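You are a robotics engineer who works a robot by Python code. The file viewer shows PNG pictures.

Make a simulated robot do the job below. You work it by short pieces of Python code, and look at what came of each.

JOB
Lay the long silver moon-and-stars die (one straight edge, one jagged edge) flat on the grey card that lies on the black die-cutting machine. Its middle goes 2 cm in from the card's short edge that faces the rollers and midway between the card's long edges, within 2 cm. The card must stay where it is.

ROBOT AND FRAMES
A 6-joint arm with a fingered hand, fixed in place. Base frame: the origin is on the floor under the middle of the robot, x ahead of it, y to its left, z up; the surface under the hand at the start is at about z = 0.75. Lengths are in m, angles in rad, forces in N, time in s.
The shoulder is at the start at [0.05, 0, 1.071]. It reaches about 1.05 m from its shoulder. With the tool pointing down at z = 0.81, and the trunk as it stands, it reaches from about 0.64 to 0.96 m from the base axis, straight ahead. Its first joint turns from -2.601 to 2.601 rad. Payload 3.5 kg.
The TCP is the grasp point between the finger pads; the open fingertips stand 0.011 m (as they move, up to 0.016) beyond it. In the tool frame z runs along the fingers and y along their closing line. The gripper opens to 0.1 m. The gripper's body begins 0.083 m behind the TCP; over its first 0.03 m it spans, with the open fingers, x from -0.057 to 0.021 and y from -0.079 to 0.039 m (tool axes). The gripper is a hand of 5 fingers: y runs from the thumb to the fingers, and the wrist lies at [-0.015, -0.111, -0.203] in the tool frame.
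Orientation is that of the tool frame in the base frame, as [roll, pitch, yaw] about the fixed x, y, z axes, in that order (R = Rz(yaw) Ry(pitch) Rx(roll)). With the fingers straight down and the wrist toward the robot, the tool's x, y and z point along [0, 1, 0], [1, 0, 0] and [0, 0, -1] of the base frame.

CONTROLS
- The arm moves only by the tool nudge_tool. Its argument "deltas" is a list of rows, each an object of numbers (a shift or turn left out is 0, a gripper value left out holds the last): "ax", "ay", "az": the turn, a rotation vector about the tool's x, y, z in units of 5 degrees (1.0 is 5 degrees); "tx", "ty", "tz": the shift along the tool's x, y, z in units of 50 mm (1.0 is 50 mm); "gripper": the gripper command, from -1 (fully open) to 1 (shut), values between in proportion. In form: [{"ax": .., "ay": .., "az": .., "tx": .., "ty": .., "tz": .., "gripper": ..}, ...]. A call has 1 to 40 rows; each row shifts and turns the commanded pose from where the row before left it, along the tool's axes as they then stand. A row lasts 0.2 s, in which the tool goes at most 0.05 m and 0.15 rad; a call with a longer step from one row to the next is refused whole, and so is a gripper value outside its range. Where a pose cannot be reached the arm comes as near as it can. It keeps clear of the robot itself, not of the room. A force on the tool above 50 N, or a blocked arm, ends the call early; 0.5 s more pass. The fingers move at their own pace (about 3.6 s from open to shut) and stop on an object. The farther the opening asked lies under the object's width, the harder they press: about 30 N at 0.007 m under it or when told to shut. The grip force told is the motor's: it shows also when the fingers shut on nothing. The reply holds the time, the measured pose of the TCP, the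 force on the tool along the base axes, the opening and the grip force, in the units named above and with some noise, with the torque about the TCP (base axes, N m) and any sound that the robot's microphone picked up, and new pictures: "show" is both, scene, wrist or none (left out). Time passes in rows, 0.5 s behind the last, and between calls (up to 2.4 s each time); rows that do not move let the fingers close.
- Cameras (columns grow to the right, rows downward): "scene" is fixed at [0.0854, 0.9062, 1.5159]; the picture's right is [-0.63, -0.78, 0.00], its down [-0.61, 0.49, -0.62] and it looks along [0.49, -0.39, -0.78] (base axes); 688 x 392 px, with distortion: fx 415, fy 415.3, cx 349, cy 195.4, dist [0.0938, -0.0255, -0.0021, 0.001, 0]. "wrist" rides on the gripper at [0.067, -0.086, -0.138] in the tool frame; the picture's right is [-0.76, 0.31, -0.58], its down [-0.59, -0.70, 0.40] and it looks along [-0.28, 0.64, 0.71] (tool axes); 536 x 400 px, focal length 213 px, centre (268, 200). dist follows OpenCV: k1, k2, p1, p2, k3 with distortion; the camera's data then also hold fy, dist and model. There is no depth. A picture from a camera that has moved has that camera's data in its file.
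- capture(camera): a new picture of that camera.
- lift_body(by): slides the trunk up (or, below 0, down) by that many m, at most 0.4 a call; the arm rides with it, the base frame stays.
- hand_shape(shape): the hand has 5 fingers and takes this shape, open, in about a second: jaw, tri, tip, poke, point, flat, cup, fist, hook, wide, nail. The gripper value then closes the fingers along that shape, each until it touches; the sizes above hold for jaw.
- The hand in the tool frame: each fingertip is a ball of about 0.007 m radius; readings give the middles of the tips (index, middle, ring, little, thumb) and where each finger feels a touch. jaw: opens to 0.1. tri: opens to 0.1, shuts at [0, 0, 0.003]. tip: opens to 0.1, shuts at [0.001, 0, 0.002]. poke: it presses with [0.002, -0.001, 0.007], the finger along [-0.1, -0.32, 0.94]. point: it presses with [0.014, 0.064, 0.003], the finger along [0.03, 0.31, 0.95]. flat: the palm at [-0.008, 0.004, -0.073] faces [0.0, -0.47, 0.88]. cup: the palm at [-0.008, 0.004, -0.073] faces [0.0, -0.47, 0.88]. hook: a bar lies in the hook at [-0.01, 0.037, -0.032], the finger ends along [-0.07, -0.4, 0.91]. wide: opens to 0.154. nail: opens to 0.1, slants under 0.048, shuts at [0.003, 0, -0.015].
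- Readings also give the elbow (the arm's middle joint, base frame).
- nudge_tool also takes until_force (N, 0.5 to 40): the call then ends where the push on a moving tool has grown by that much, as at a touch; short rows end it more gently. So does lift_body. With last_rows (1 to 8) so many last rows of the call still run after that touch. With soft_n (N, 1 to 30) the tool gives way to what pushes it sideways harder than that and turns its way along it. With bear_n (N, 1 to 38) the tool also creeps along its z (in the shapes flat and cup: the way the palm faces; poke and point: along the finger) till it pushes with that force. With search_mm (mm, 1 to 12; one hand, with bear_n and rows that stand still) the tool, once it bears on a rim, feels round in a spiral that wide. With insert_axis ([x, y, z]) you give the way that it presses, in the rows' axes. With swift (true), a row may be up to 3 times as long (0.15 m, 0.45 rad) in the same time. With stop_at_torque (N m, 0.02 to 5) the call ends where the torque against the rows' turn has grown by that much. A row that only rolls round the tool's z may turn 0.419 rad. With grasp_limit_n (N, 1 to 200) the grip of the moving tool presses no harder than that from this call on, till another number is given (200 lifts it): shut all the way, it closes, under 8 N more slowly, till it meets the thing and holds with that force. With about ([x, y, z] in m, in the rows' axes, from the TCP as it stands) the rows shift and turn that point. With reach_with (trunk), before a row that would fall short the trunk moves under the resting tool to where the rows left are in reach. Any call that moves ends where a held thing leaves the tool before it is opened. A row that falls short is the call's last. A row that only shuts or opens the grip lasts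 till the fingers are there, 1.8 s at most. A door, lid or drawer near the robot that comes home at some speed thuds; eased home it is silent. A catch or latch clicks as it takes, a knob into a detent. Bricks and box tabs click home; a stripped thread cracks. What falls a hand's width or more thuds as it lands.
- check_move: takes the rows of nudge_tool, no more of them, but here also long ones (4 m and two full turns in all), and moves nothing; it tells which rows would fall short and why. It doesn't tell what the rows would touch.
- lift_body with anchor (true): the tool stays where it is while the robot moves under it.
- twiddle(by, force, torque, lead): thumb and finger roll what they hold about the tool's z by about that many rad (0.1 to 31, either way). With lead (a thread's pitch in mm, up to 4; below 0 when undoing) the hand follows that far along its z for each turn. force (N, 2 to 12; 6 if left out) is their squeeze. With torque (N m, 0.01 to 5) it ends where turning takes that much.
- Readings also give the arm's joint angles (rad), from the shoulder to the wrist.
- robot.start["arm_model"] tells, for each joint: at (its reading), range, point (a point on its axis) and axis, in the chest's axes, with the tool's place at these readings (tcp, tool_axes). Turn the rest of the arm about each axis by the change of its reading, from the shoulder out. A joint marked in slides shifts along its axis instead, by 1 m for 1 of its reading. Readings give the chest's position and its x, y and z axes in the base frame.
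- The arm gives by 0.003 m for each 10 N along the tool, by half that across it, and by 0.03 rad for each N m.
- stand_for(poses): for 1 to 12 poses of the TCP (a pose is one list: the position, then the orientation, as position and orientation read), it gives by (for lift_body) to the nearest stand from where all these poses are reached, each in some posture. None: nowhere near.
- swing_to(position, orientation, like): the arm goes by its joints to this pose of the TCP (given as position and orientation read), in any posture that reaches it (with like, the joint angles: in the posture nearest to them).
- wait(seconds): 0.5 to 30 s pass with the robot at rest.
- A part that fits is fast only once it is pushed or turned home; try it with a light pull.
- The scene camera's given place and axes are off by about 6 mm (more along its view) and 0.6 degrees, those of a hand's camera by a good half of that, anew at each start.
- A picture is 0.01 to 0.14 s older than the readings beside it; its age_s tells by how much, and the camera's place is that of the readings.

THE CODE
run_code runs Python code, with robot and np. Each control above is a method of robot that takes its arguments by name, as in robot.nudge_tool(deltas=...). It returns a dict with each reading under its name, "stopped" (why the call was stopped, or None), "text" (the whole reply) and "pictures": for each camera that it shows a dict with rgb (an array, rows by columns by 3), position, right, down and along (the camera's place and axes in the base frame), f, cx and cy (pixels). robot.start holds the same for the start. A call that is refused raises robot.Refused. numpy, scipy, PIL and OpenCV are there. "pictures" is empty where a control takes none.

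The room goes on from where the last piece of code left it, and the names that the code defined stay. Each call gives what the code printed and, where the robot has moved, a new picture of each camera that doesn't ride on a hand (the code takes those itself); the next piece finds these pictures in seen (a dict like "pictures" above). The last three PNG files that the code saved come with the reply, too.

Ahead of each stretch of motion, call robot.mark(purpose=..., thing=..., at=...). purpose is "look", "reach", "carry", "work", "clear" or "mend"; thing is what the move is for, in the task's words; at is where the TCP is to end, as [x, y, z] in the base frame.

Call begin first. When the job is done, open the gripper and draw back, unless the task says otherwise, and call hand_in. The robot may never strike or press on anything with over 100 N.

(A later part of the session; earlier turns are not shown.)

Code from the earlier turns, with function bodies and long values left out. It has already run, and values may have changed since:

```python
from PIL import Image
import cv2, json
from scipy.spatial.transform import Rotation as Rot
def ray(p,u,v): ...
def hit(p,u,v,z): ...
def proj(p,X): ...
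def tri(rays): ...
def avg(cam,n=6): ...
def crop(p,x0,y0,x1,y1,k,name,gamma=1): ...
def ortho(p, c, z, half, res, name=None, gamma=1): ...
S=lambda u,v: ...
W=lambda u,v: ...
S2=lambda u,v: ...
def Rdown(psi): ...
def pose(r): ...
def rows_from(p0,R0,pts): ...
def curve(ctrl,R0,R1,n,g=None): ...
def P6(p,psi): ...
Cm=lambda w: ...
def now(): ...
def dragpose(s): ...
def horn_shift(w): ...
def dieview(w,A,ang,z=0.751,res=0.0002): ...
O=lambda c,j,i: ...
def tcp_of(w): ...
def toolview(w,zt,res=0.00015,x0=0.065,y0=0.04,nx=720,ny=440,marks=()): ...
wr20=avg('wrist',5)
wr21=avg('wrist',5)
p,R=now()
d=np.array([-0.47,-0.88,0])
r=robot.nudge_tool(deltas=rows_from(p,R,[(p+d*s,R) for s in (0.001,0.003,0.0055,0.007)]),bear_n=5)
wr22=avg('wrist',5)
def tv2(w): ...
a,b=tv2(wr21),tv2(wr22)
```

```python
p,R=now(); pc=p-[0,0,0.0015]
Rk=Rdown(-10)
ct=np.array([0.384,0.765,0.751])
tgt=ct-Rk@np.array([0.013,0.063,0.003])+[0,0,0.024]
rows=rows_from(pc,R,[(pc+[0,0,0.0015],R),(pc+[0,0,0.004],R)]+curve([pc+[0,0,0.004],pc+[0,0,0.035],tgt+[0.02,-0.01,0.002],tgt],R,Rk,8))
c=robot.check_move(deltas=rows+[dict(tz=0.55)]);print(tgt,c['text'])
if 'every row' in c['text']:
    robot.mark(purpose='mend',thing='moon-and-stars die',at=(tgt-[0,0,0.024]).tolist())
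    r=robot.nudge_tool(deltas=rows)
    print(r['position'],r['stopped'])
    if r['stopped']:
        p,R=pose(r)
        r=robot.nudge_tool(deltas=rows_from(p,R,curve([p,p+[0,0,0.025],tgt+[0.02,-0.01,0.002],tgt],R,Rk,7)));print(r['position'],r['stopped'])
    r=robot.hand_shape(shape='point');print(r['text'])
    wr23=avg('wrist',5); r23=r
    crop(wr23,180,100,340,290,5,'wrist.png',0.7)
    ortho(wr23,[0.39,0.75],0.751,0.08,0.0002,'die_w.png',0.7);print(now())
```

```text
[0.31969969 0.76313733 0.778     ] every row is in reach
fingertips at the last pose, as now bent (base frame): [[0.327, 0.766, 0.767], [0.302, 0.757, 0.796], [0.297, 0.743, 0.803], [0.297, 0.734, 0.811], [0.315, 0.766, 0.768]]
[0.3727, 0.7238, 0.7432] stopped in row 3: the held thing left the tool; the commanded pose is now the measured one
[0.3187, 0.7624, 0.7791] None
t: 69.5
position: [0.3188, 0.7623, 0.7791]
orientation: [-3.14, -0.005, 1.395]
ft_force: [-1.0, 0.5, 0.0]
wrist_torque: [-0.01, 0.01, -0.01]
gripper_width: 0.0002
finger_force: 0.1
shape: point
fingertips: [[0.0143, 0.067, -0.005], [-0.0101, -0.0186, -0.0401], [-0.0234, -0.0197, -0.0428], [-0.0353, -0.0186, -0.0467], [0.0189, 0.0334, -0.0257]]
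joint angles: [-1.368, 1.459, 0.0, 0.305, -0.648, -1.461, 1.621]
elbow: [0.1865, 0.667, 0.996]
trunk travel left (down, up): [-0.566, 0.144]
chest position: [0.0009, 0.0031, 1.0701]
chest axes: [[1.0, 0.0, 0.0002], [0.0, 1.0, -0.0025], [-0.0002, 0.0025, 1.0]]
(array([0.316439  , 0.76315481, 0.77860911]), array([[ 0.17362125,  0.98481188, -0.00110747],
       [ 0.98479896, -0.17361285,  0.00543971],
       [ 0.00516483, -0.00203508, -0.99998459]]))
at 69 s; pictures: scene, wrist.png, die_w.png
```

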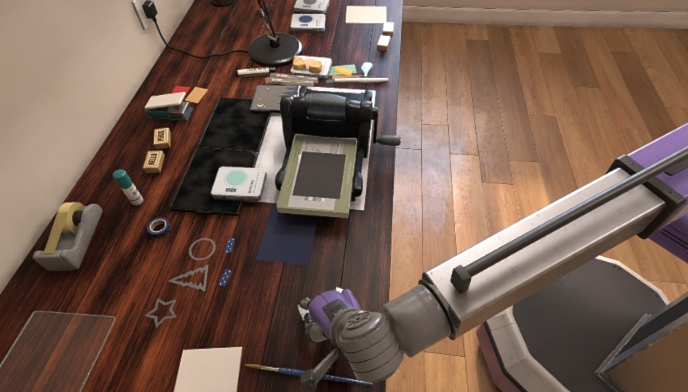

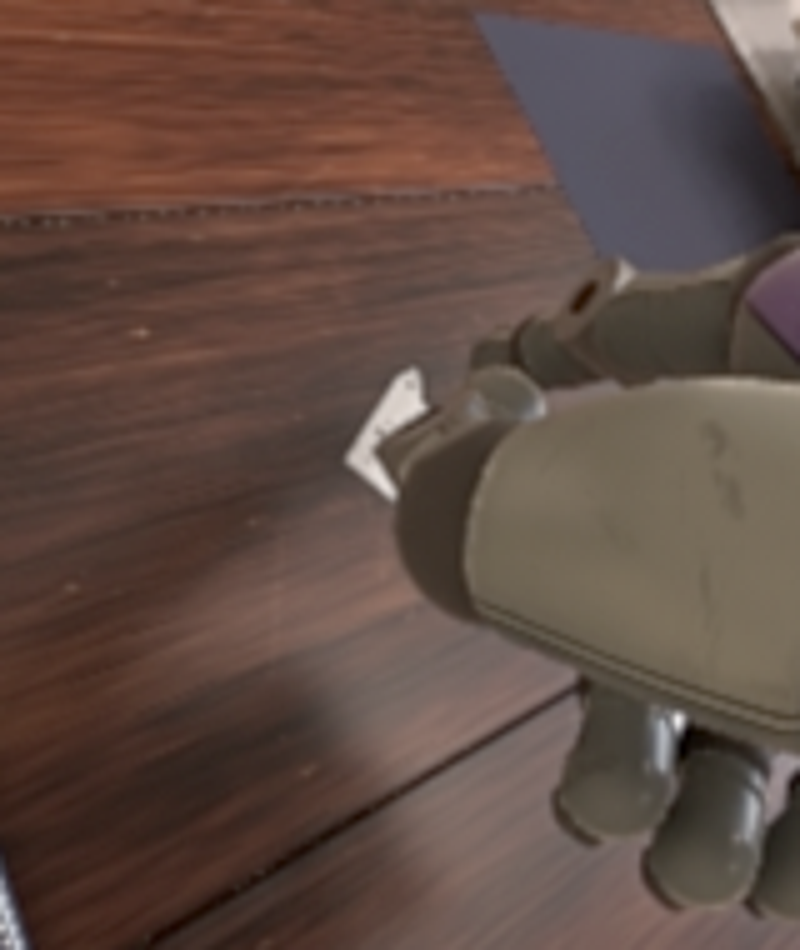

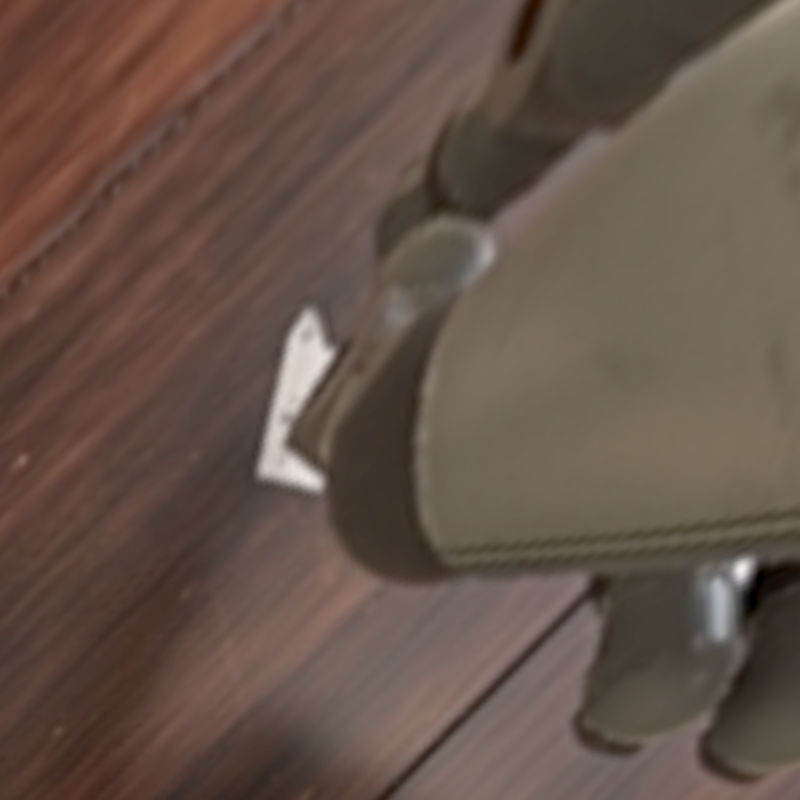

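```python
p,R=now()
q=p+[0.001,0.0015,0]
pts=[(q-[0,0,dz],R) for dz in [0.005,0.010,0.015,0.019,0.021]+list(np.arange(0.0222,0.033,0.0012))]
robot.mark(purpose='reach',thing='moon-and-stars die',at=[float(q[0]),float(q[1]),0.753])
r=robot.nudge_tool(deltas=rows_from(p,R,pts),until_force=2.5);print(r['text'])
wr24=avg('wrist',5); r24=r
p,R=now()
tip=np.array([0.013,0.063,0.0025]); c0=p+R@tip; print(c0)
c1=np.array([0.376,0.650,c0[2]])
Rd0=R.copy()
def dragpose(s):
    Rs=Rot.from_euler('z',-33*s,degrees=True).as_matrix()@Rd0
    return (c0+(c1-c0)*s-Rs@tip,Rs)
A=[dragpose(s) for s in [0,0.012,0.035,0.065,0.09]]
B=[dragpose(0.09+0.91*(0.5-0.5*np.cos(np.pi*i/24))) for i in range(1,25)]
c=robot.check_move(deltas=rows_from(p,R,A+B));print(c['text'])
tvp=lambda w:toolview(w,0.0015,res=0.0003,x0=0.07,y0=0.13,nx=700,ny=500)
if 'every row' in c['text'] and r.get('touch') and r['touch'][0]:
    robot.mark(purpose='work',thing='moon-and-stars die',at=B[-1][0].tolist())
    r=robot.nudge_tool(deltas=rows_from(p,R,A),bear_n=2.5,show='wrist');print(r['text'])
    a,b=tvp(wr24),tvp(r['pictures']['wrist'])
    ma,mb=[(im[120:290,120:200].min(2)>165) for im in (a,b)]
    ja,jb=[np.percentile(np.nonzero(m_)[1],3) for m_ in (ma,mb)];print('end',ja,jb)
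    if abs(ja-jb)<11:
        r=robot.nudge_tool(deltas=rows_from(*A[-1],B)+[{}]*3,bear_n=2.5);print(r['text'])
wr25=avg('wrist',5); r25=r
Image.fromarray(np.vstack([tvp(wr24),tvp(wr25)])).save('tv.png')
sc25=avg('scene',5)
Image.fromarray(np.hstack([ortho(w,[0.34,0.62],0.751,0.1,0.0003,None,0.7) for w in (wr25,sc25)])).save('die_w.png')
```

```text
t: 72.3
position: [0.3206, 0.7641, 0.7521]
orientation: [3.139, -0.004, 1.396]
ft_force: [-0.5, -1.0, 1.9]
wrist_torque: [0.06, -0.13, 0.01]
gripper_width: 0.0002
finger_force: 0.0
shape: point
fingertips: [[0.0139, 0.0622, -0.0038], [-0.01, -0.0201, -0.0459], [-0.0236, -0.0221, -0.0497], [-0.0339, -0.0183, -0.0563], [0.0171, 0.0298, -0.0246]]
touch: [[0.0137, 0.0626, 0.0022], -, -, -, -]
joint angles: [-1.367, 1.426, 0.0, 0.311, -0.653, -1.433, 1.641]
elbow: [0.1895, 0.6681, 0.9716]
joints allow a turn about the tool's z of: [0.175, -2.618]
trunk travel left (down, up): [-0.566, 0.144]
chest position: [0.0008, 0.003, 1.0701]
chest axes: [[1.0, 0.0, 0.0002], [0.0, 1.0, -0.0024], [-0.0002, 0.0024, 1.0]]
stopped in row 12: the force on the tool changed by as much as was asked; the commanded pose now lies on the row's line, as far along as the tool got
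[0.38395687 0.76612839 0.75011311]
every row is in reach
fingertips at the last pose, as now bent (base frame): [[0.378, 0.651, 0.756], [0.3, 0.69, 0.797], [0.29, 0.682, 0.802], [0.285, 0.672, 0.808], [0.355, 0.676, 0.777]]
t: 74.0
position: [0.3206, 0.7574, 0.7517]
orientation: [3.134, -0.003, 1.346]
ft_force: [0.1, 0.8, 2.3]
wrist_torque: [0.0, -0.13, 0.07]
gripper_width: 0.093
finger_force: 0.1
shape: point
fingertips: [[0.014, 0.0612, -0.0032], [-0.01, -0.0201, -0.0459], [-0.0236, -0.0221, -0.0497], [-0.0339, -0.0183, -0.0563], [0.0171, 0.0298, -0.0246]]
touch: [[0.0144, 0.0615, 0.0019], -, -, -, -]
joint angles: [-1.368, 1.424, 0.0, 0.309, -0.658, -1.464, 1.679]
elbow: [0.1901, 0.6674, 0.9721]
joints allow a turn about the tool's z of: [0.175, -2.793]
trunk travel left (down, up): [-0.566, 0.144]
chest position: [0.0008, 0.0029, 1.0701]
chest axes: [[1.0, 0.0, 0.0003], [0.0, 1.0, -0.0023], [-0.0003, 0.0023, 1.0]]
end 42.0 40.0
t: 79.5
position: [0.3214, 0.6847, 0.7518]
orientation: [3.137, -0.003, 0.823]
ft_force: [0.9, 0.1, 3.0]
mean force: [0.15, 0.48, 2.18]
wrist_torque: [-0.06, -0.12, 0.04]
gripper_width: 0.093
finger_force: 0.0
shape: point
fingertips: [[0.0134, 0.0633, -0.0038], [-0.01, -0.0201, -0.0459], [-0.0236, -0.0221, -0.0497], [-0.0339, -0.0183, -0.0563], [0.0171, 0.0298, -0.0246]]
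touch: [[0.0141, 0.0627, 0.0025], -, -, -, -]
joint angles: [-1.335, 1.422, 0.0, 0.297, -0.565, -1.744, 2.079]
elbow: [0.2049, 0.6499, 0.9666]
joints allow a turn about the tool's z of: [0.349, -4.014]
trunk travel left (down, up): [-0.566, 0.144]
chest position: [0.0009, 0.0029, 1.0701]
chest axes: [[1.0, 0.0, 0.0002], [0.0, 1.0, -0.0023], [-0.0002, 0.0023, 1.0]]
at 80 s; pictures: scene, tv.png, die_w.png
```

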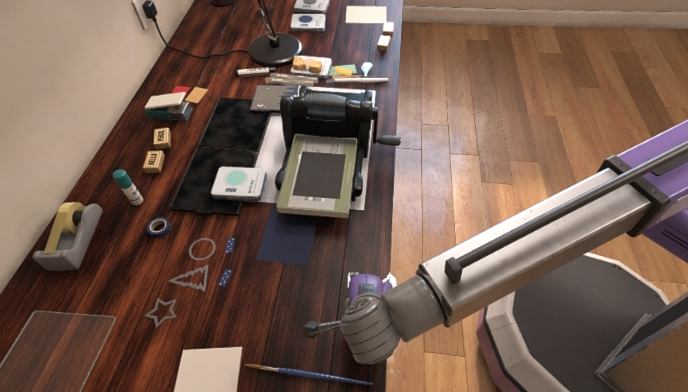

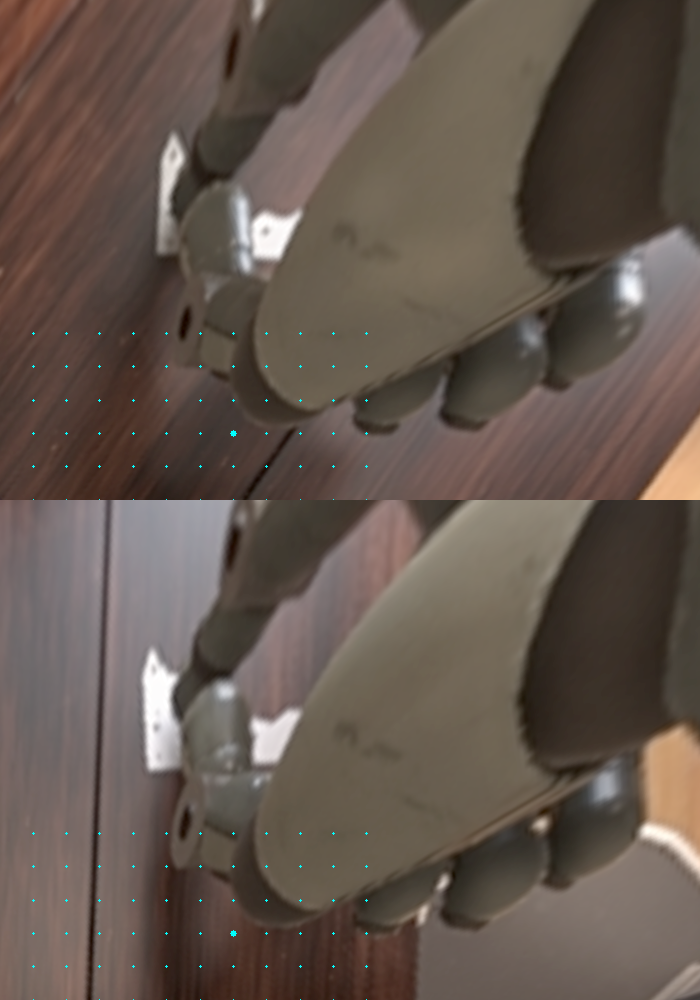

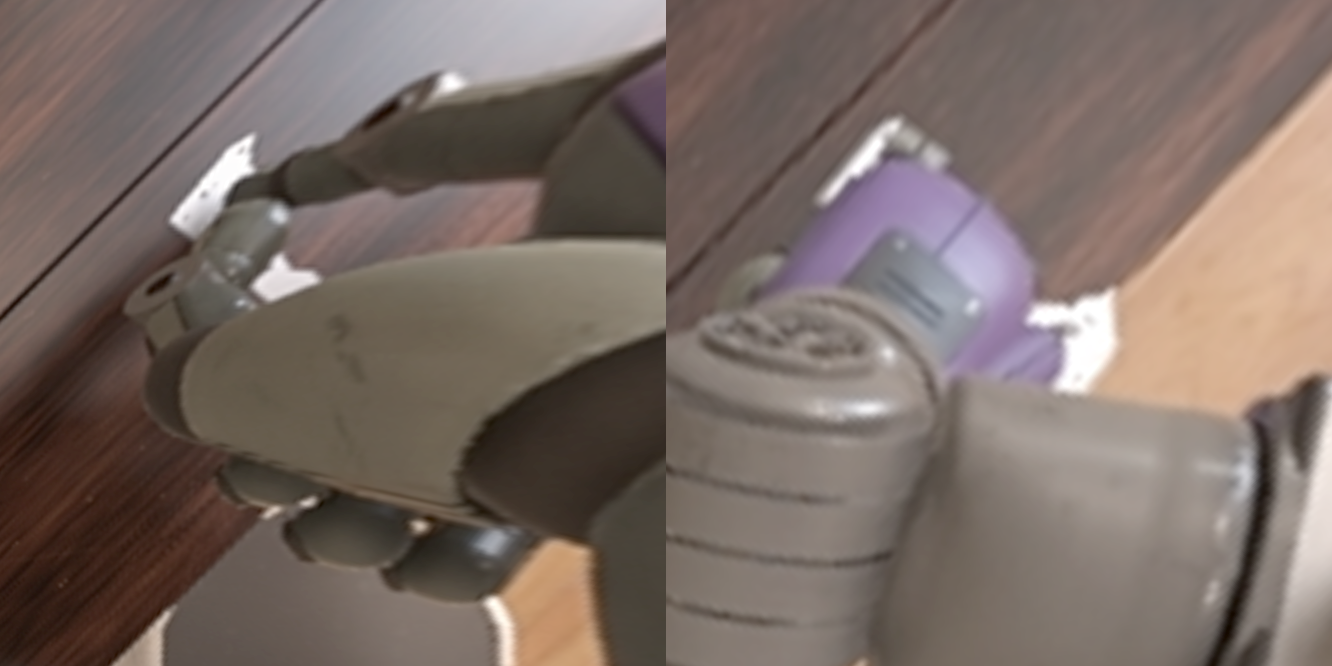

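```python
p,R=now(); c0=p+R@tip; c1=c0+0.0225*np.array([-.707,-.707,0]); Rd0=R.copy()
def dragpose(s):
    Rs=Rot.from_euler('z',-6*s,degrees=True).as_matrix()@Rd0
    return (c0+(c1-c0)*s-Rs@tip,Rs)
B=[dragpose(0.5-0.5*np.cos(np.pi*i/9)) for i in range(1,10)]
c=robot.check_move(deltas=rows_from(p,R,B));print(c['text'])
if 'every row' in c['text']:
    robot.mark(purpose='work',thing='moon-and-stars die',at=B[-1][0].tolist())
    r=robot.nudge_tool(deltas=rows_from(p,R,B)+[{}]*3,bear_n=2);print(r['text'])
wr26=avg('wrist',5); r26=r
Image.fromarray(tvp(wr26)).save('tv.png')
sc26=avg('scene',5)
Image.fromarray(np.hstack([ortho(w,[0.34,0.60],0.751,0.08,0.0002,None,0.9) for w in (wr26,sc26)])).save('die_w.png');print(now())
```

```text
every row is in reach
fingertips at the last pose, as now bent (base frame): [[0.362, 0.635, 0.755], [0.289, 0.682, 0.796], [0.278, 0.675, 0.801], [0.272, 0.665, 0.807], [0.342, 0.662, 0.776]]
t: 82.5
position: [0.3109, 0.6738, 0.7536]
orientation: [3.138, -0.006, 0.72]
ft_force: [0.0, 0.9, 1.7]
mean force: [0.71, -0.13, 2.61]
wrist_torque: [-0.08, -0.12, 0.0]
gripper_width: 0.093
finger_force: 0.1
shape: point
fingertips: [[0.0137, 0.0616, -0.0024], [-0.01, -0.0201, -0.0459], [-0.0236, -0.0221, -0.0497], [-0.0339, -0.0183, -0.0563], [0.0171, 0.0298, -0.0246]]
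touch: [[0.0142, 0.0609, 0.002], -, -, -, -]
joint angles: [-1.342, 1.422, 0.0, 0.293, -0.531, -1.799, 2.173]
elbow: [0.2002, 0.6524, 0.9727]
joints allow a turn about the tool's z of: [0.349, -4.363]
trunk travel left (down, up): [-0.566, 0.144]
chest position: [0.0009, 0.0028, 1.07]
chest axes: [[1.0, 0.0, 0.0002], [0.0, 1.0, -0.0023], [-0.0002, 0.0023, 1.0]]
(array([0.30892583, 0.67353045, 0.75328528]), array([[ 7.52463373e-01,  6.58601390e-01,  6.56366010e-03],
       [ 6.58616274e-01, -7.52478959e-01, -1.42263119e-04],
       [ 4.84532143e-03,  4.42998114e-03, -9.99978449e-01]]))
at 82 s; pictures: scene, tv.png, die_w.png
```

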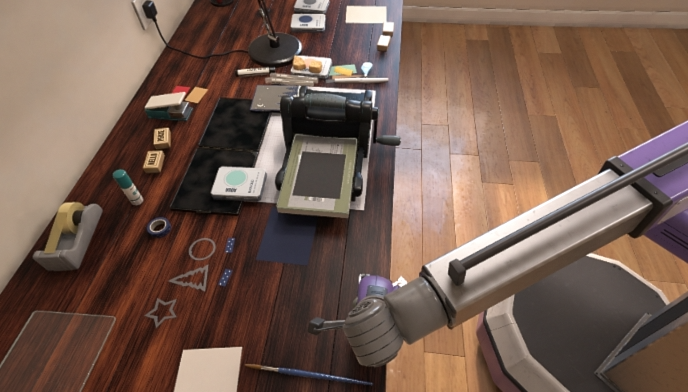

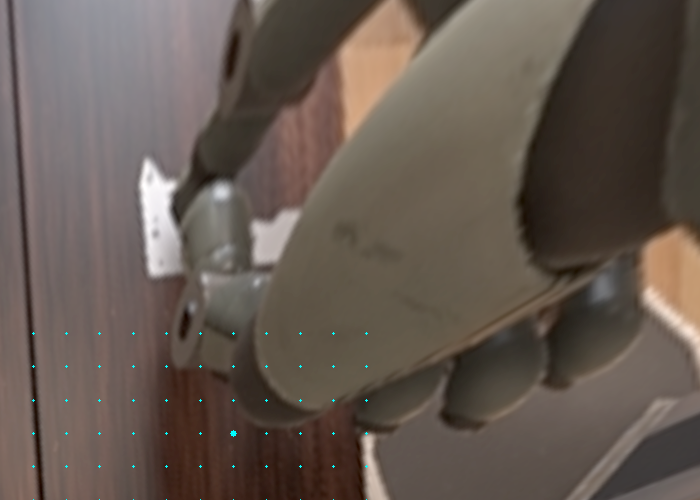

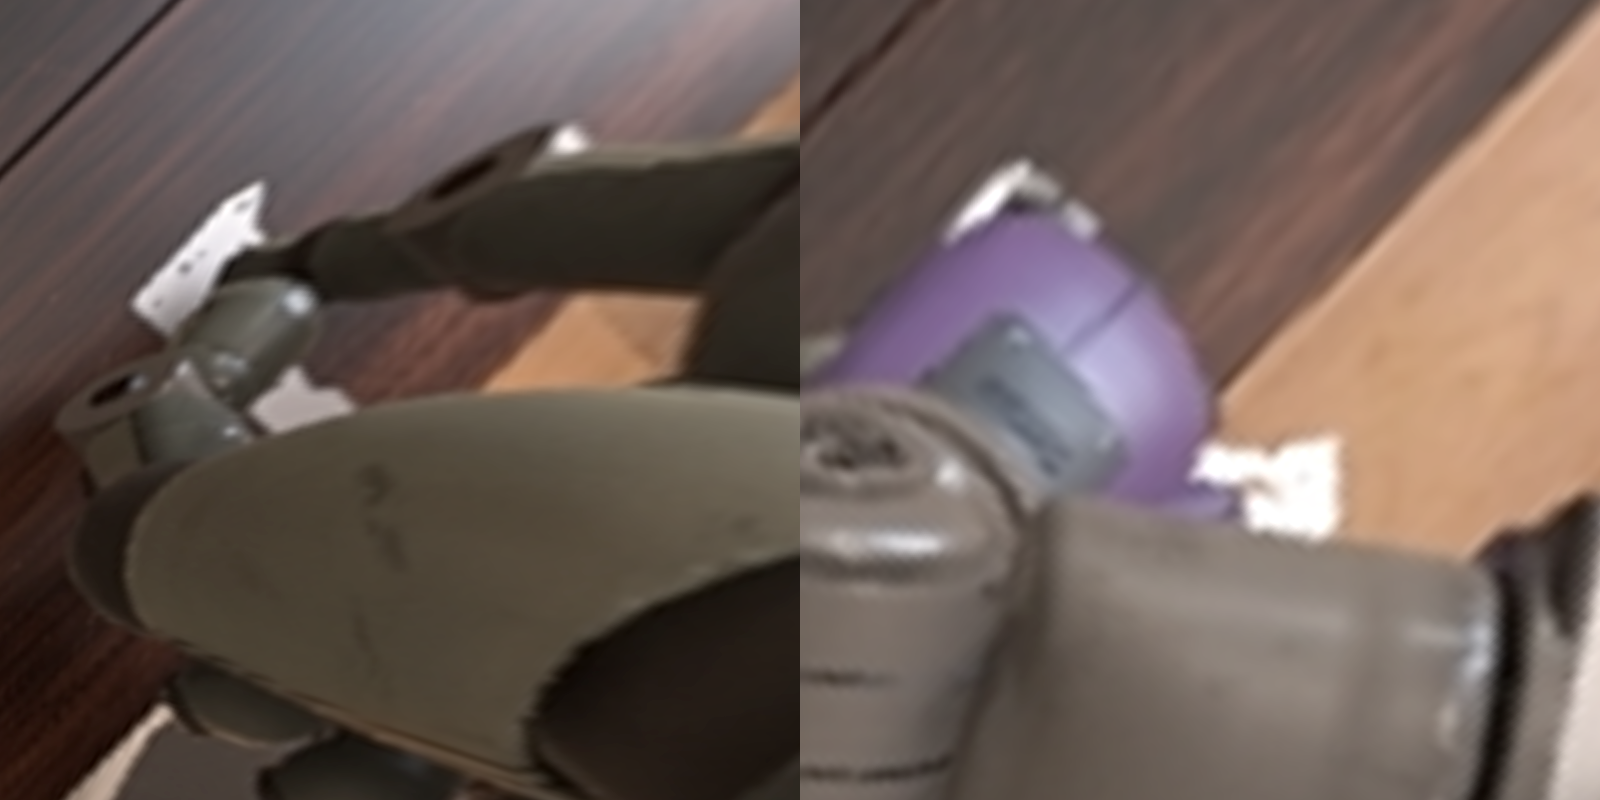

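```python
p,R=now(); inw=np.array([.707,.707,0])
A=[(p+inw*min(0.001,0.0003*i)+[0,0,dz],R) for i,dz in enumerate([0.0003,0.0007,0.0012,0.0018,0.0026,0.0036,0.005],1)]
Rg=Rdown(-44)
tgt=np.array([0.3135,0.5945,0.778])
B=curve([A[-1][0],A[-1][0]+[0,0,0.025],tgt+[0,0.03,0.002],tgt],R,Rg,8)
rows=rows_from(p,R,A+B)
c=robot.check_move(deltas=rows+[dict(tz=0.9)]);print(c['text'])
if 'every row' in c['text']:
    robot.mark(purpose='reach',thing='moon-and-stars die',at=[0.3135,0.5945,0.738])
    r=robot.nudge_tool(deltas=rows);print(r['position'],r['stopped'])
    if not r['stopped']:
        r=robot.hand_shape(shape='nail');print(r['text'])
wr27=avg('wrist',5); r27=r
crop(wr27,170,170,330,330,6,'wrist.png',0.7)
sc27=avg('scene',5)
Image.fromarray(np.hstack([ortho(w,[0.33,0.61],0.751,0.08,0.0002,None,0.9) for w in (wr27,sc27)])).save('die_w.png');print(now())
```

```text
every row is in reach
fingertips at the last pose, as now bent (base frame): [[0.368, 0.562, 0.734], [0.293, 0.601, 0.776], [0.283, 0.593, 0.781], [0.277, 0.583, 0.787], [0.348, 0.586, 0.756]]
[0.3152, 0.5951, 0.7755] None
t: 86.9
position: [0.3151, 0.5952, 0.7756]
orientation: [-3.14, 0.003, 0.796]
ft_force: [0.0, 0.3, 0.2]
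wrist_torque: [-0.01, 0.02, 0.02]
gripper_width: 0.1001
finger_force: 0.1
shape: nail
fingertips: [[0.0006, 0.0557, -0.0006], [-0.0083, -0.0118, -0.0329], [-0.0243, -0.0182, -0.0423], [-0.034, -0.0152, -0.0503], [0.0019, -0.0504, 0.0056]]
joint angles: [-1.312, 1.44, 0.0, 0.208, -0.559, -1.759, 2.068]
elbow: [0.2001, 0.5606, 0.9939]
trunk travel left (down, up): [-0.566, 0.144]
chest position: [0.001, 0.0028, 1.0701]
chest axes: [[1.0, 0.0, 0.0001], [0.0, 1.0, -0.0022], [-0.0001, 0.0022, 1.0]]
(array([0.31330964, 0.59487996, 0.77672223]), array([[ 0.69763292,  0.71644772, -0.00331248],
       [ 0.71644803, -0.69763925, -0.00130302],
       [-0.00324447, -0.00146419, -0.99999366]]))
at 87 s; pictures: scene, wrist.png, die_w.png
```

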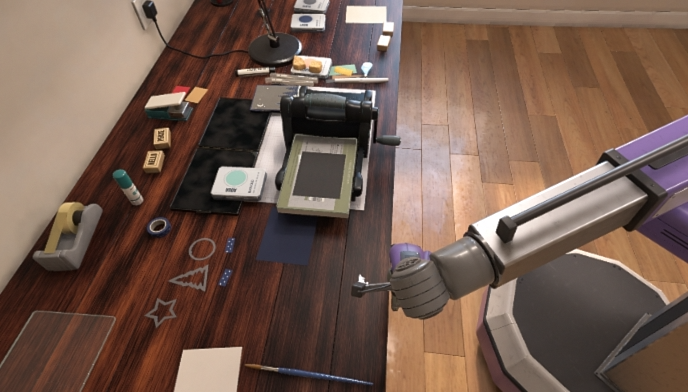

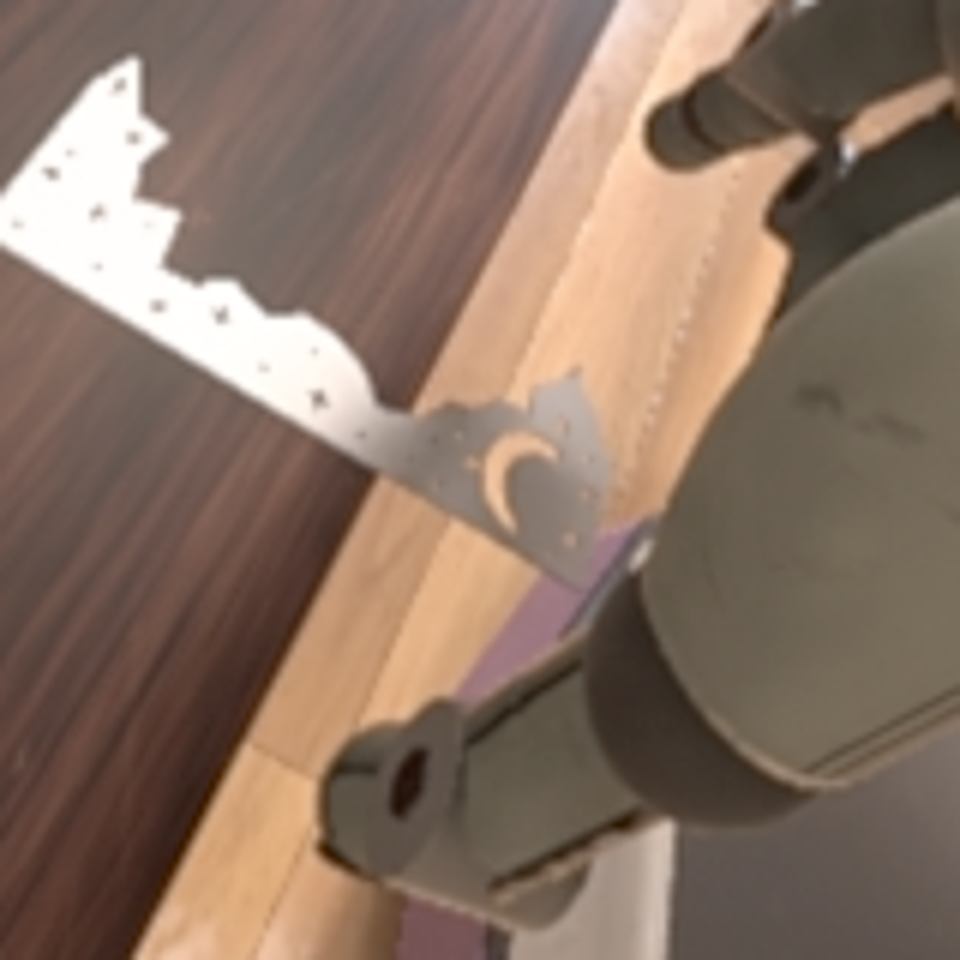

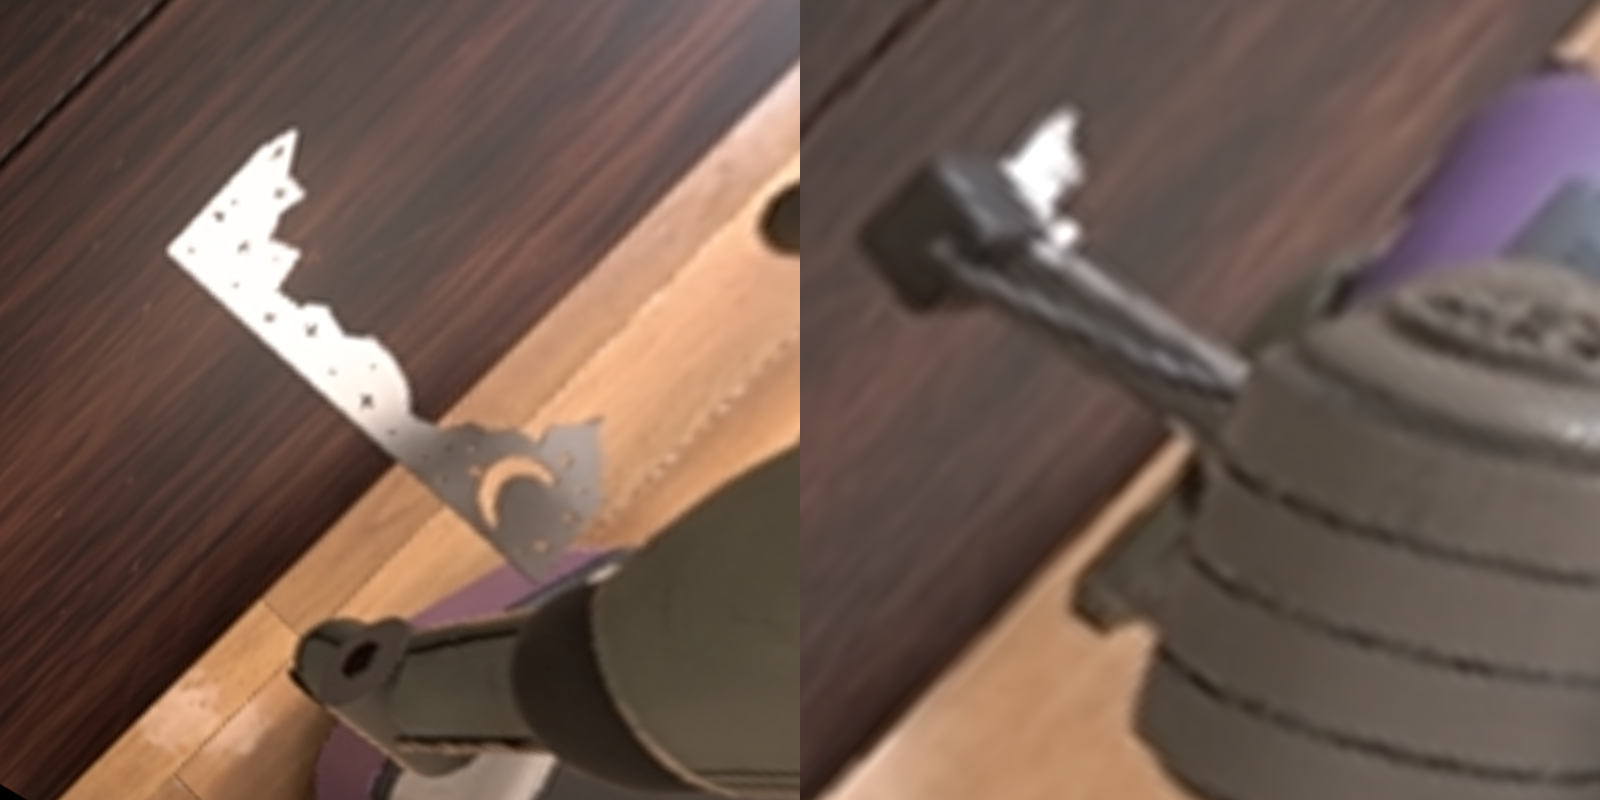

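```python
p,R=now()
Bc=O([.33,.61],167,249); Ac=O([.33,.61],537,583); E=O([.33,.61],399,458)
u=(Bc-Ac)/np.linalg.norm(Bc-Ac); n=np.array([u[1],-u[0],0]); ang=np.degrees(np.arctan2(u[1],u[0]))
print(np.linalg.norm(Bc-Ac),ang,(E-Ac)@u)
G=Ac+0.0300*u+0.0085*n
Rg=Rdown(ang-90-2)
tgt=G-Rg@np.array([0.003,0.0012,0]); tgt[2]=0.750
print(tgt,R.T@(tgt-p))
rows=[dict(gripper=0.36)]+rows_from(p,R,curve([p,tgt+[0,0,0.012],tgt],R,Rg,8))
r=robot.nudge_tool(deltas=rows,until_force=4);print(r['text'])
wr28=avg('wrist',5); r28=r
zt=r['position'][2]-0.751
Image.fromarray(toolview(wr28,zt,res=0.00012,x0=0.08,y0=0.045,nx=1000,ny=700,marks=[r['fingertips'][0][:2],r['fingertips'][4][:2]])).save('tv.png');print(now())
```

```text
0.09969072173477336 47.92734799174089 0.03723917266720999
[0.31686283 0.59785257 0.75      ] [0.00469523 0.00051099 0.02670642]
t: 90.5
position: [0.3173, 0.5972, 0.7478]
orientation: [-3.14, 0.003, 0.796]
ft_force: [0.0, 0.5, -0.3]
wrist_torque: [0.03, 0.01, -0.02]
gripper_width: 0.0326
finger_force: 0.0
shape: nail
fingertips: [[0.0022, 0.0237, -0.0139], [-0.0086, -0.0114, -0.0318], [-0.0247, -0.0157, -0.0412], [-0.0339, -0.0143, -0.0491], [0.0038, -0.0239, -0.0147]]
joint angles: [-1.309, 1.401, 0.0, 0.215, -0.557, -1.724, 2.086]
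elbow: [0.2018, 0.5691, 0.9707]
joints allow a turn about the tool's z of: [0.698, -4.538]
trunk travel left (down, up): [-0.566, 0.144]
chest position: [0.001, 0.0028, 1.0701]
chest axes: [[1.0, 0.0, 0.0001], [0.0, 1.0, -0.0022], [-0.0001, 0.0022, 1.0]]
(array([0.31719203, 0.59736013, 0.74826764]), array([[ 6.97737665e-01,  7.16348649e-01, -2.60074860e-03],
       [ 7.16349615e-01, -6.97741164e-01, -7.04899141e-04],
       [-2.31960290e-03, -1.37121058e-03, -9.99996370e-01]]))
at 90 s; pictures: scene, tv.png
```

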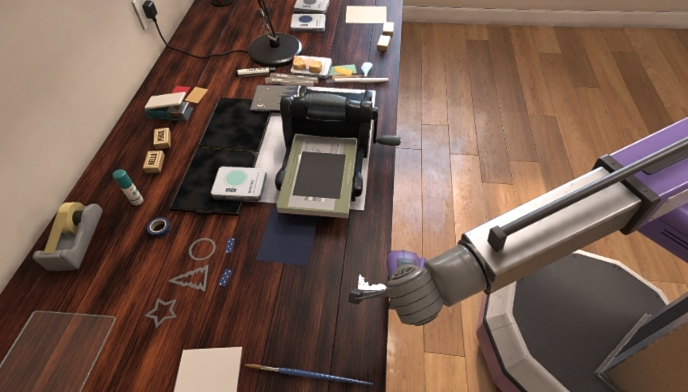

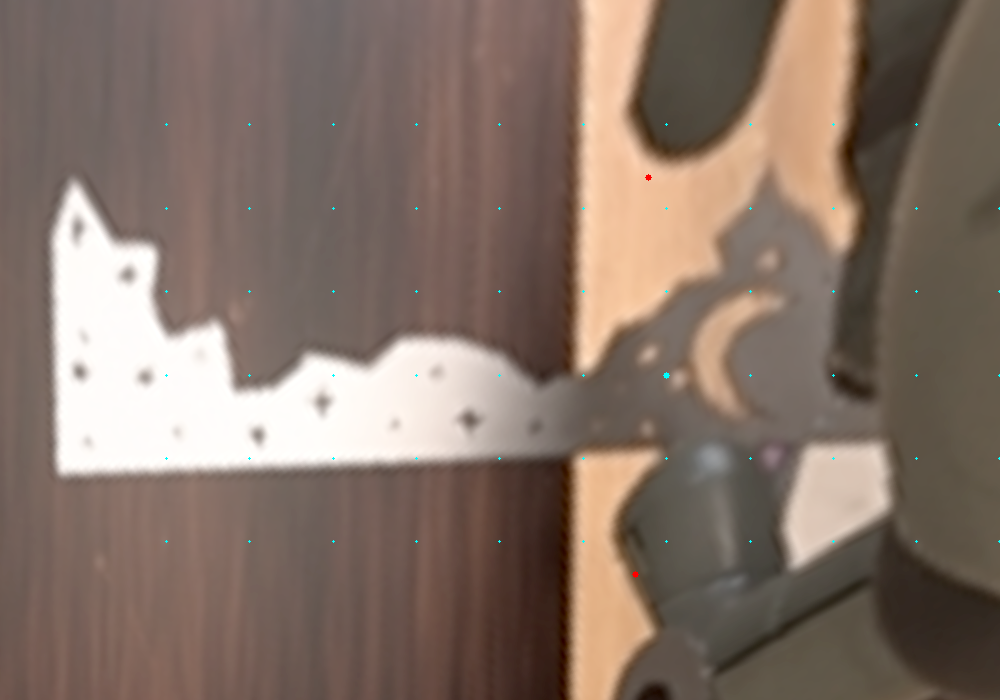

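```python
robot.mark(purpose='reach',thing='moon-and-stars die',at=[0.317,0.597,0.7375])
r=robot.nudge_tool(deltas=[dict(tz=0.035,tx=-0.004)]*2+[dict(tz=0.028)]*5,until_force=2.5);print(r['text'])
wr29=avg('wrist',5); r29=r
zt=r['position'][2]-0.751
Image.fromarray(toolview(wr29,zt,res=0.00012,x0=0.08,y0=0.045,nx=1000,ny=700,marks=[r['fingertips'][0][:2],r['fingertips'][4][:2]])).save('tv.png');print(now())
```

```text
t: 92.2
position: [0.3182, 0.5974, 0.7406]
orientation: [-3.138, 0.003, 0.796]
ft_force: [-0.9, -0.1, 1.7]
wrist_torque: [0.02, 0.02, 0.01]
gripper_width: 0.0323
finger_force: 0.0
shape: nail
fingertips: [[0.0022, 0.0237, -0.0139], [-0.0086, -0.0114, -0.0318], [-0.0247, -0.0157, -0.0412], [-0.0339, -0.0143, -0.0491], [0.0023, -0.0242, -0.0152]]
touch: [-, -, -, -, [0.0087, -0.024, -0.0114]]
joint angles: [-1.307, 1.388, 0.0, 0.216, -0.555, -1.712, 2.093]
elbow: [0.2056, 0.5701, 0.9609]
joints allow a turn about the tool's z of: [0.873, -4.712]
trunk travel left (down, up): [-0.566, 0.144]
chest position: [0.0009, 0.0027, 1.0701]
chest axes: [[1.0, 0.0, 0.0002], [0.0, 1.0, -0.0021], [-0.0002, 0.0021, 1.0]]
(array([0.31724746, 0.595983  , 0.73985648]), array([[ 6.97515692e-01,  7.16558944e-01, -3.89102715e-03],
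       [ 7.16564783e-01, -6.97520529e-01,  1.55987354e-04],
       [-2.60229718e-03, -2.89697665e-03, -9.99992418e-01]]))
at 92 s; pictures: scene, tv.png
```

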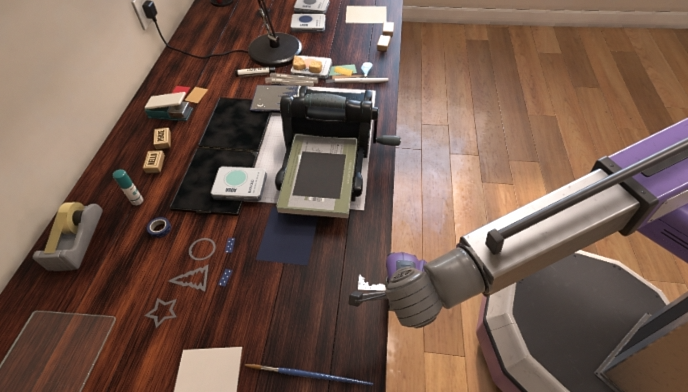

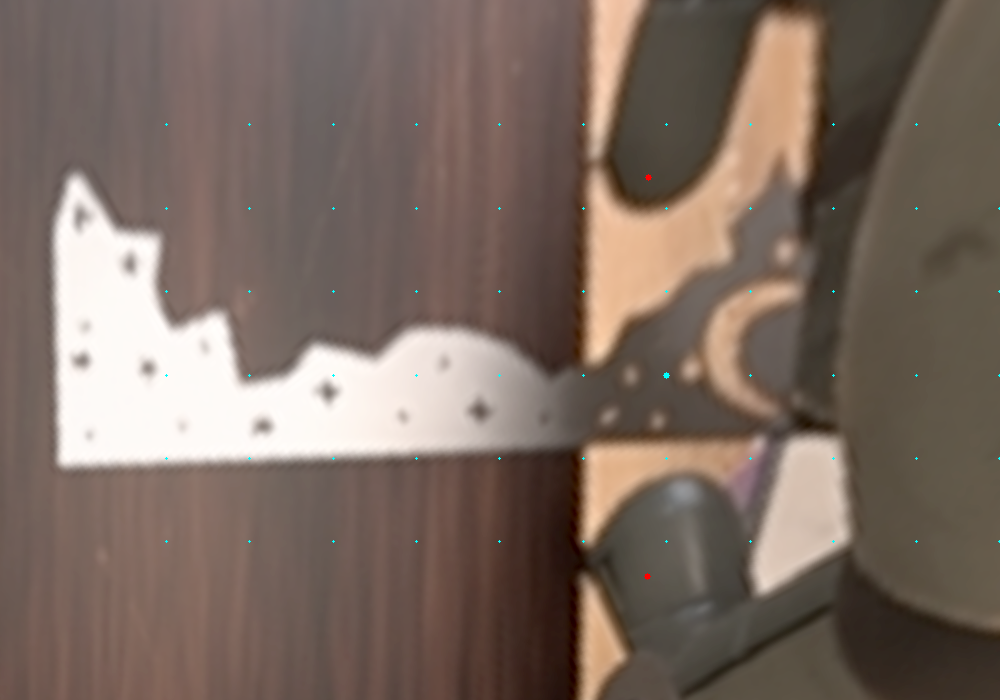

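```python
rows=[dict(tx=-0.025,az=-0.3),dict(tx=-0.015,az=-0.7,gripper=0.52),dict(az=-0.9),dict(az=-0.9,tz=0.005),dict(az=-0.6,tz=0.012),dict(tz=0.018),dict(tz=0.015)]
print(robot.check_move(deltas=rows)['text'])
robot.mark(purpose='reach',thing='moon-and-stars die',at=[0.313,0.592,0.7377])
r=robot.nudge_tool(deltas=rows,about=[0.003,0.015,-0.014],until_force=4);print(r['text'])
wr30=avg('wrist',5); r30=r
zt=r['position'][2]-0.751
Image.fromarray(toolview(wr30,zt,res=0.00012,x0=0.08,y0=0.055,nx=1000,ny=780,marks=[r['fingertips'][0][:2],r['fingertips'][4][:2]])).save('tv.png');print(now())
crop(wr30,180,150,340,310,6,'wrist.png',0.7)
```

```text
every row is in reach
fingertips at the last pose, as now bent (base frame): [[0.338, 0.587, 0.75], [0.301, 0.593, 0.768], [0.291, 0.581, 0.777], [0.287, 0.572, 0.785], [0.296, 0.608, 0.751]]
t: 94.2
position: [0.3146, 0.5912, 0.7365]
orientation: [3.138, -0.002, 1.103]
ft_force: [-1.1, -0.4, -0.1]
wrist_torque: [-0.01, -0.03, -0.01]
gripper_width: 0.0244
finger_force: 0.0
shape: nail
fingertips: [[0.0032, 0.0202, -0.014], [-0.0086, -0.0114, -0.0318], [-0.0247, -0.0157, -0.0412], [-0.0328, -0.0159, -0.0493], [0.0012, -0.0197, -0.0147]]
touch: [[0.0084, 0.0232, -0.0129], -, -, -, -]
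joint angles: [-1.323, 1.372, 0.0, 0.178, -0.63, -1.541, 1.868]
elbow: [0.1832, 0.5337, 0.9584]
joints allow a turn about the tool's z of: [1.047, -4.363]
trunk travel left (down, up): [-0.566, 0.144]
chest position: [0.0008, 0.0026, 1.0701]
chest axes: [[1.0, 0.0, 0.0003], [0.0, 1.0, -0.002], [-0.0003, 0.002, 1.0]]
(array([0.31458404, 0.59012765, 0.73737315]), array([[ 4.51341080e-01,  8.92341244e-01,  4.28169774e-03],
       [ 8.92351305e-01, -4.51339081e-01, -1.47708484e-03],
       [ 6.14433802e-04,  4.48744763e-03, -9.99989743e-01]]))
at 94 s; pictures: scene, tv.png, wrist.png
```

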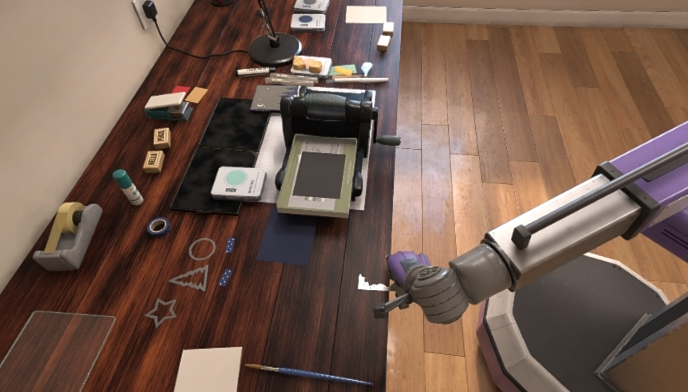

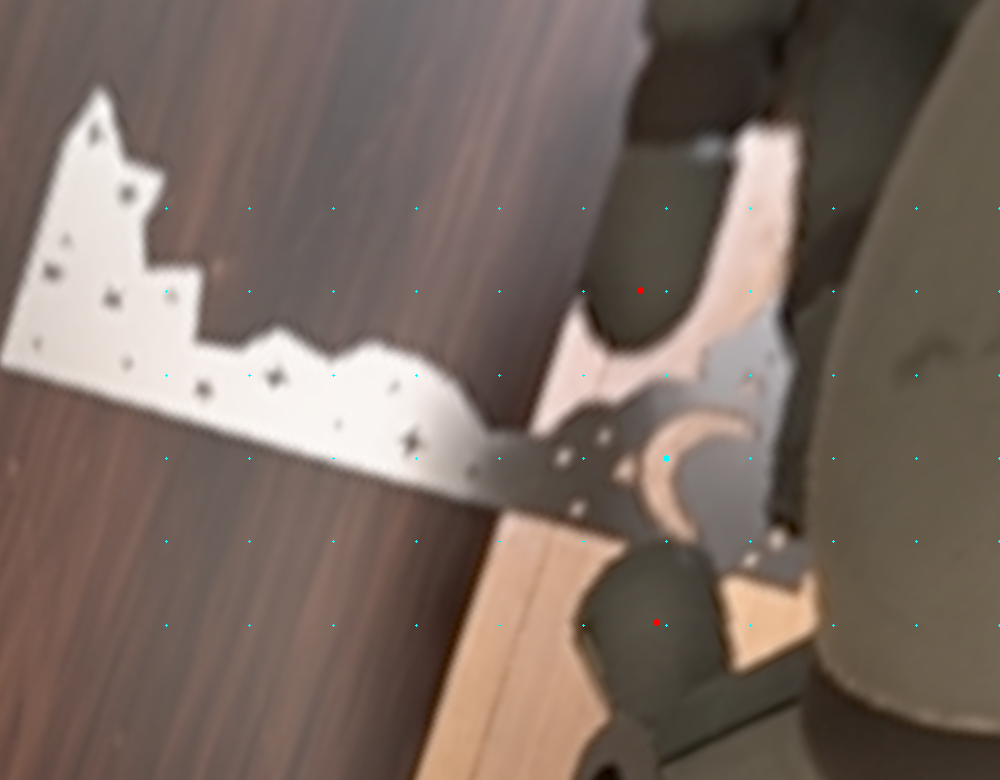

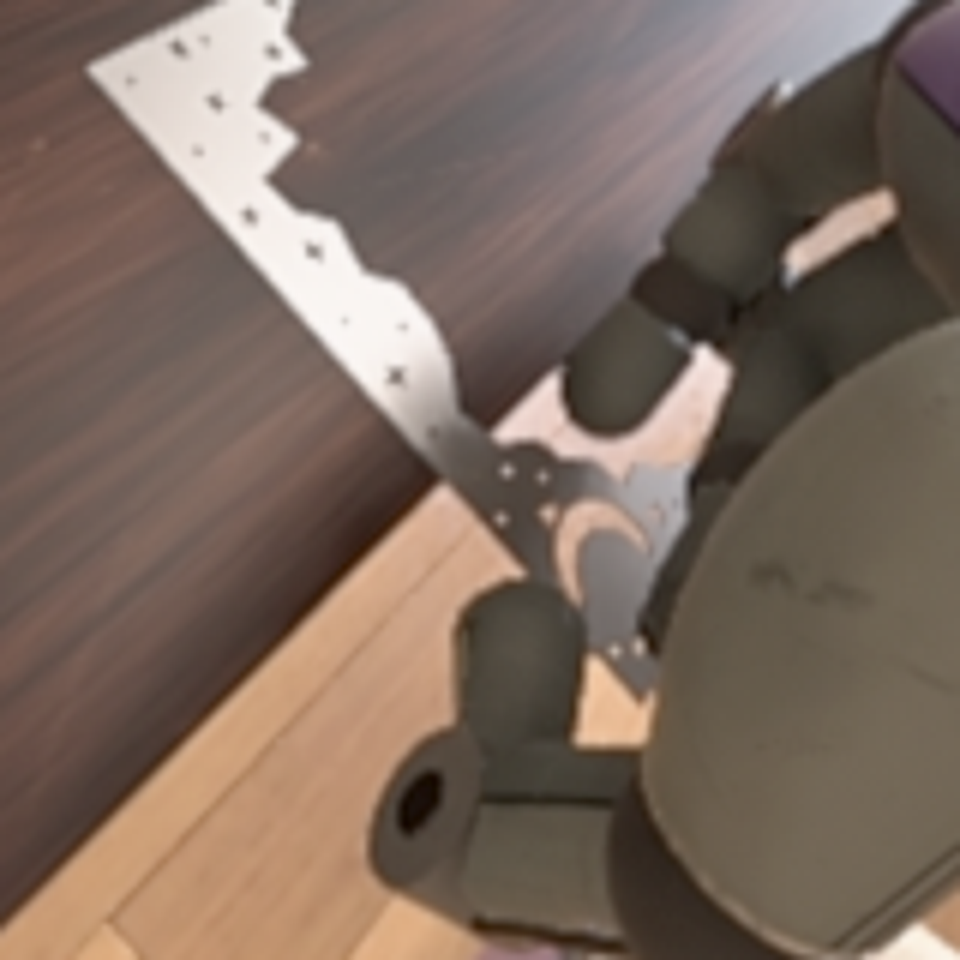

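```python
r=robot.nudge_tool(deltas=[dict(ty=-0.02),dict(ty=-0.018,tz=-0.006),dict(gripper=1)]+[{}]*3,grasp_limit_n=4);print(r['text'])
wr31=avg('wrist',5); r31=r
zt=r['position'][2]-0.751
tvg=lambda w,r,zt:toolview(w,zt,res=0.00015,x0=0.09,y0=0.06,nx=900,ny=620,marks=[t[:2] for t in r.get('touch',[]) if t])
Image.fromarray(np.vstack([tvg(wr30,r30,-0.0145),tvg(wr31,r31,-0.0145)])).save('tv.png');print(now())
crop(wr31,180,130,340,290,6,'wrist.png',0.7)
```

```text
t: 96.1
position: [0.3132, 0.5934, 0.7364]
orientation: [3.14, 0.0, 1.104]
ft_force: [0.3, -0.5, 0.0]
mean force: [0.08, -0.14, 0.06]
wrist_torque: [-0.03, 0.0, 0.02]
gripper_width: 0.0066
finger_force: 0.1
shape: nail
fingertips: [[0.0043, 0.0103, -0.015], [-0.0084, -0.0132, -0.035], [-0.0232, -0.018, -0.0428], [-0.033, -0.0162, -0.0505], [0.0017, -0.0108, -0.0147]]
joint angles: [-1.326, 1.372, 0.0, 0.18, -0.628, -1.543, 1.871]
elbow: [0.1844, 0.5305, 0.958]
joints allow a turn about the tool's z of: [1.047, -4.363]
trunk travel left (down, up): [-0.566, 0.144]
chest position: [0.0009, 0.0027, 1.0701]
chest axes: [[1.0, 0.0, 0.0002], [0.0, 1.0, -0.0021], [-0.0002, 0.0021, 1.0]]
stopped in row 6: the held thing left the tool; the commanded pose is now the measured one
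(array([0.3117271 , 0.59322471, 0.735952  ]), array([[ 4.50072540e-01,  8.92981632e-01,  4.30273275e-03],
       [ 8.92991619e-01, -4.50071561e-01, -1.24789820e-03],
       [ 8.22187477e-04,  4.40394900e-03, -9.99989965e-01]]))
at 96 s; pictures: scene, tv.png, wrist.png
```

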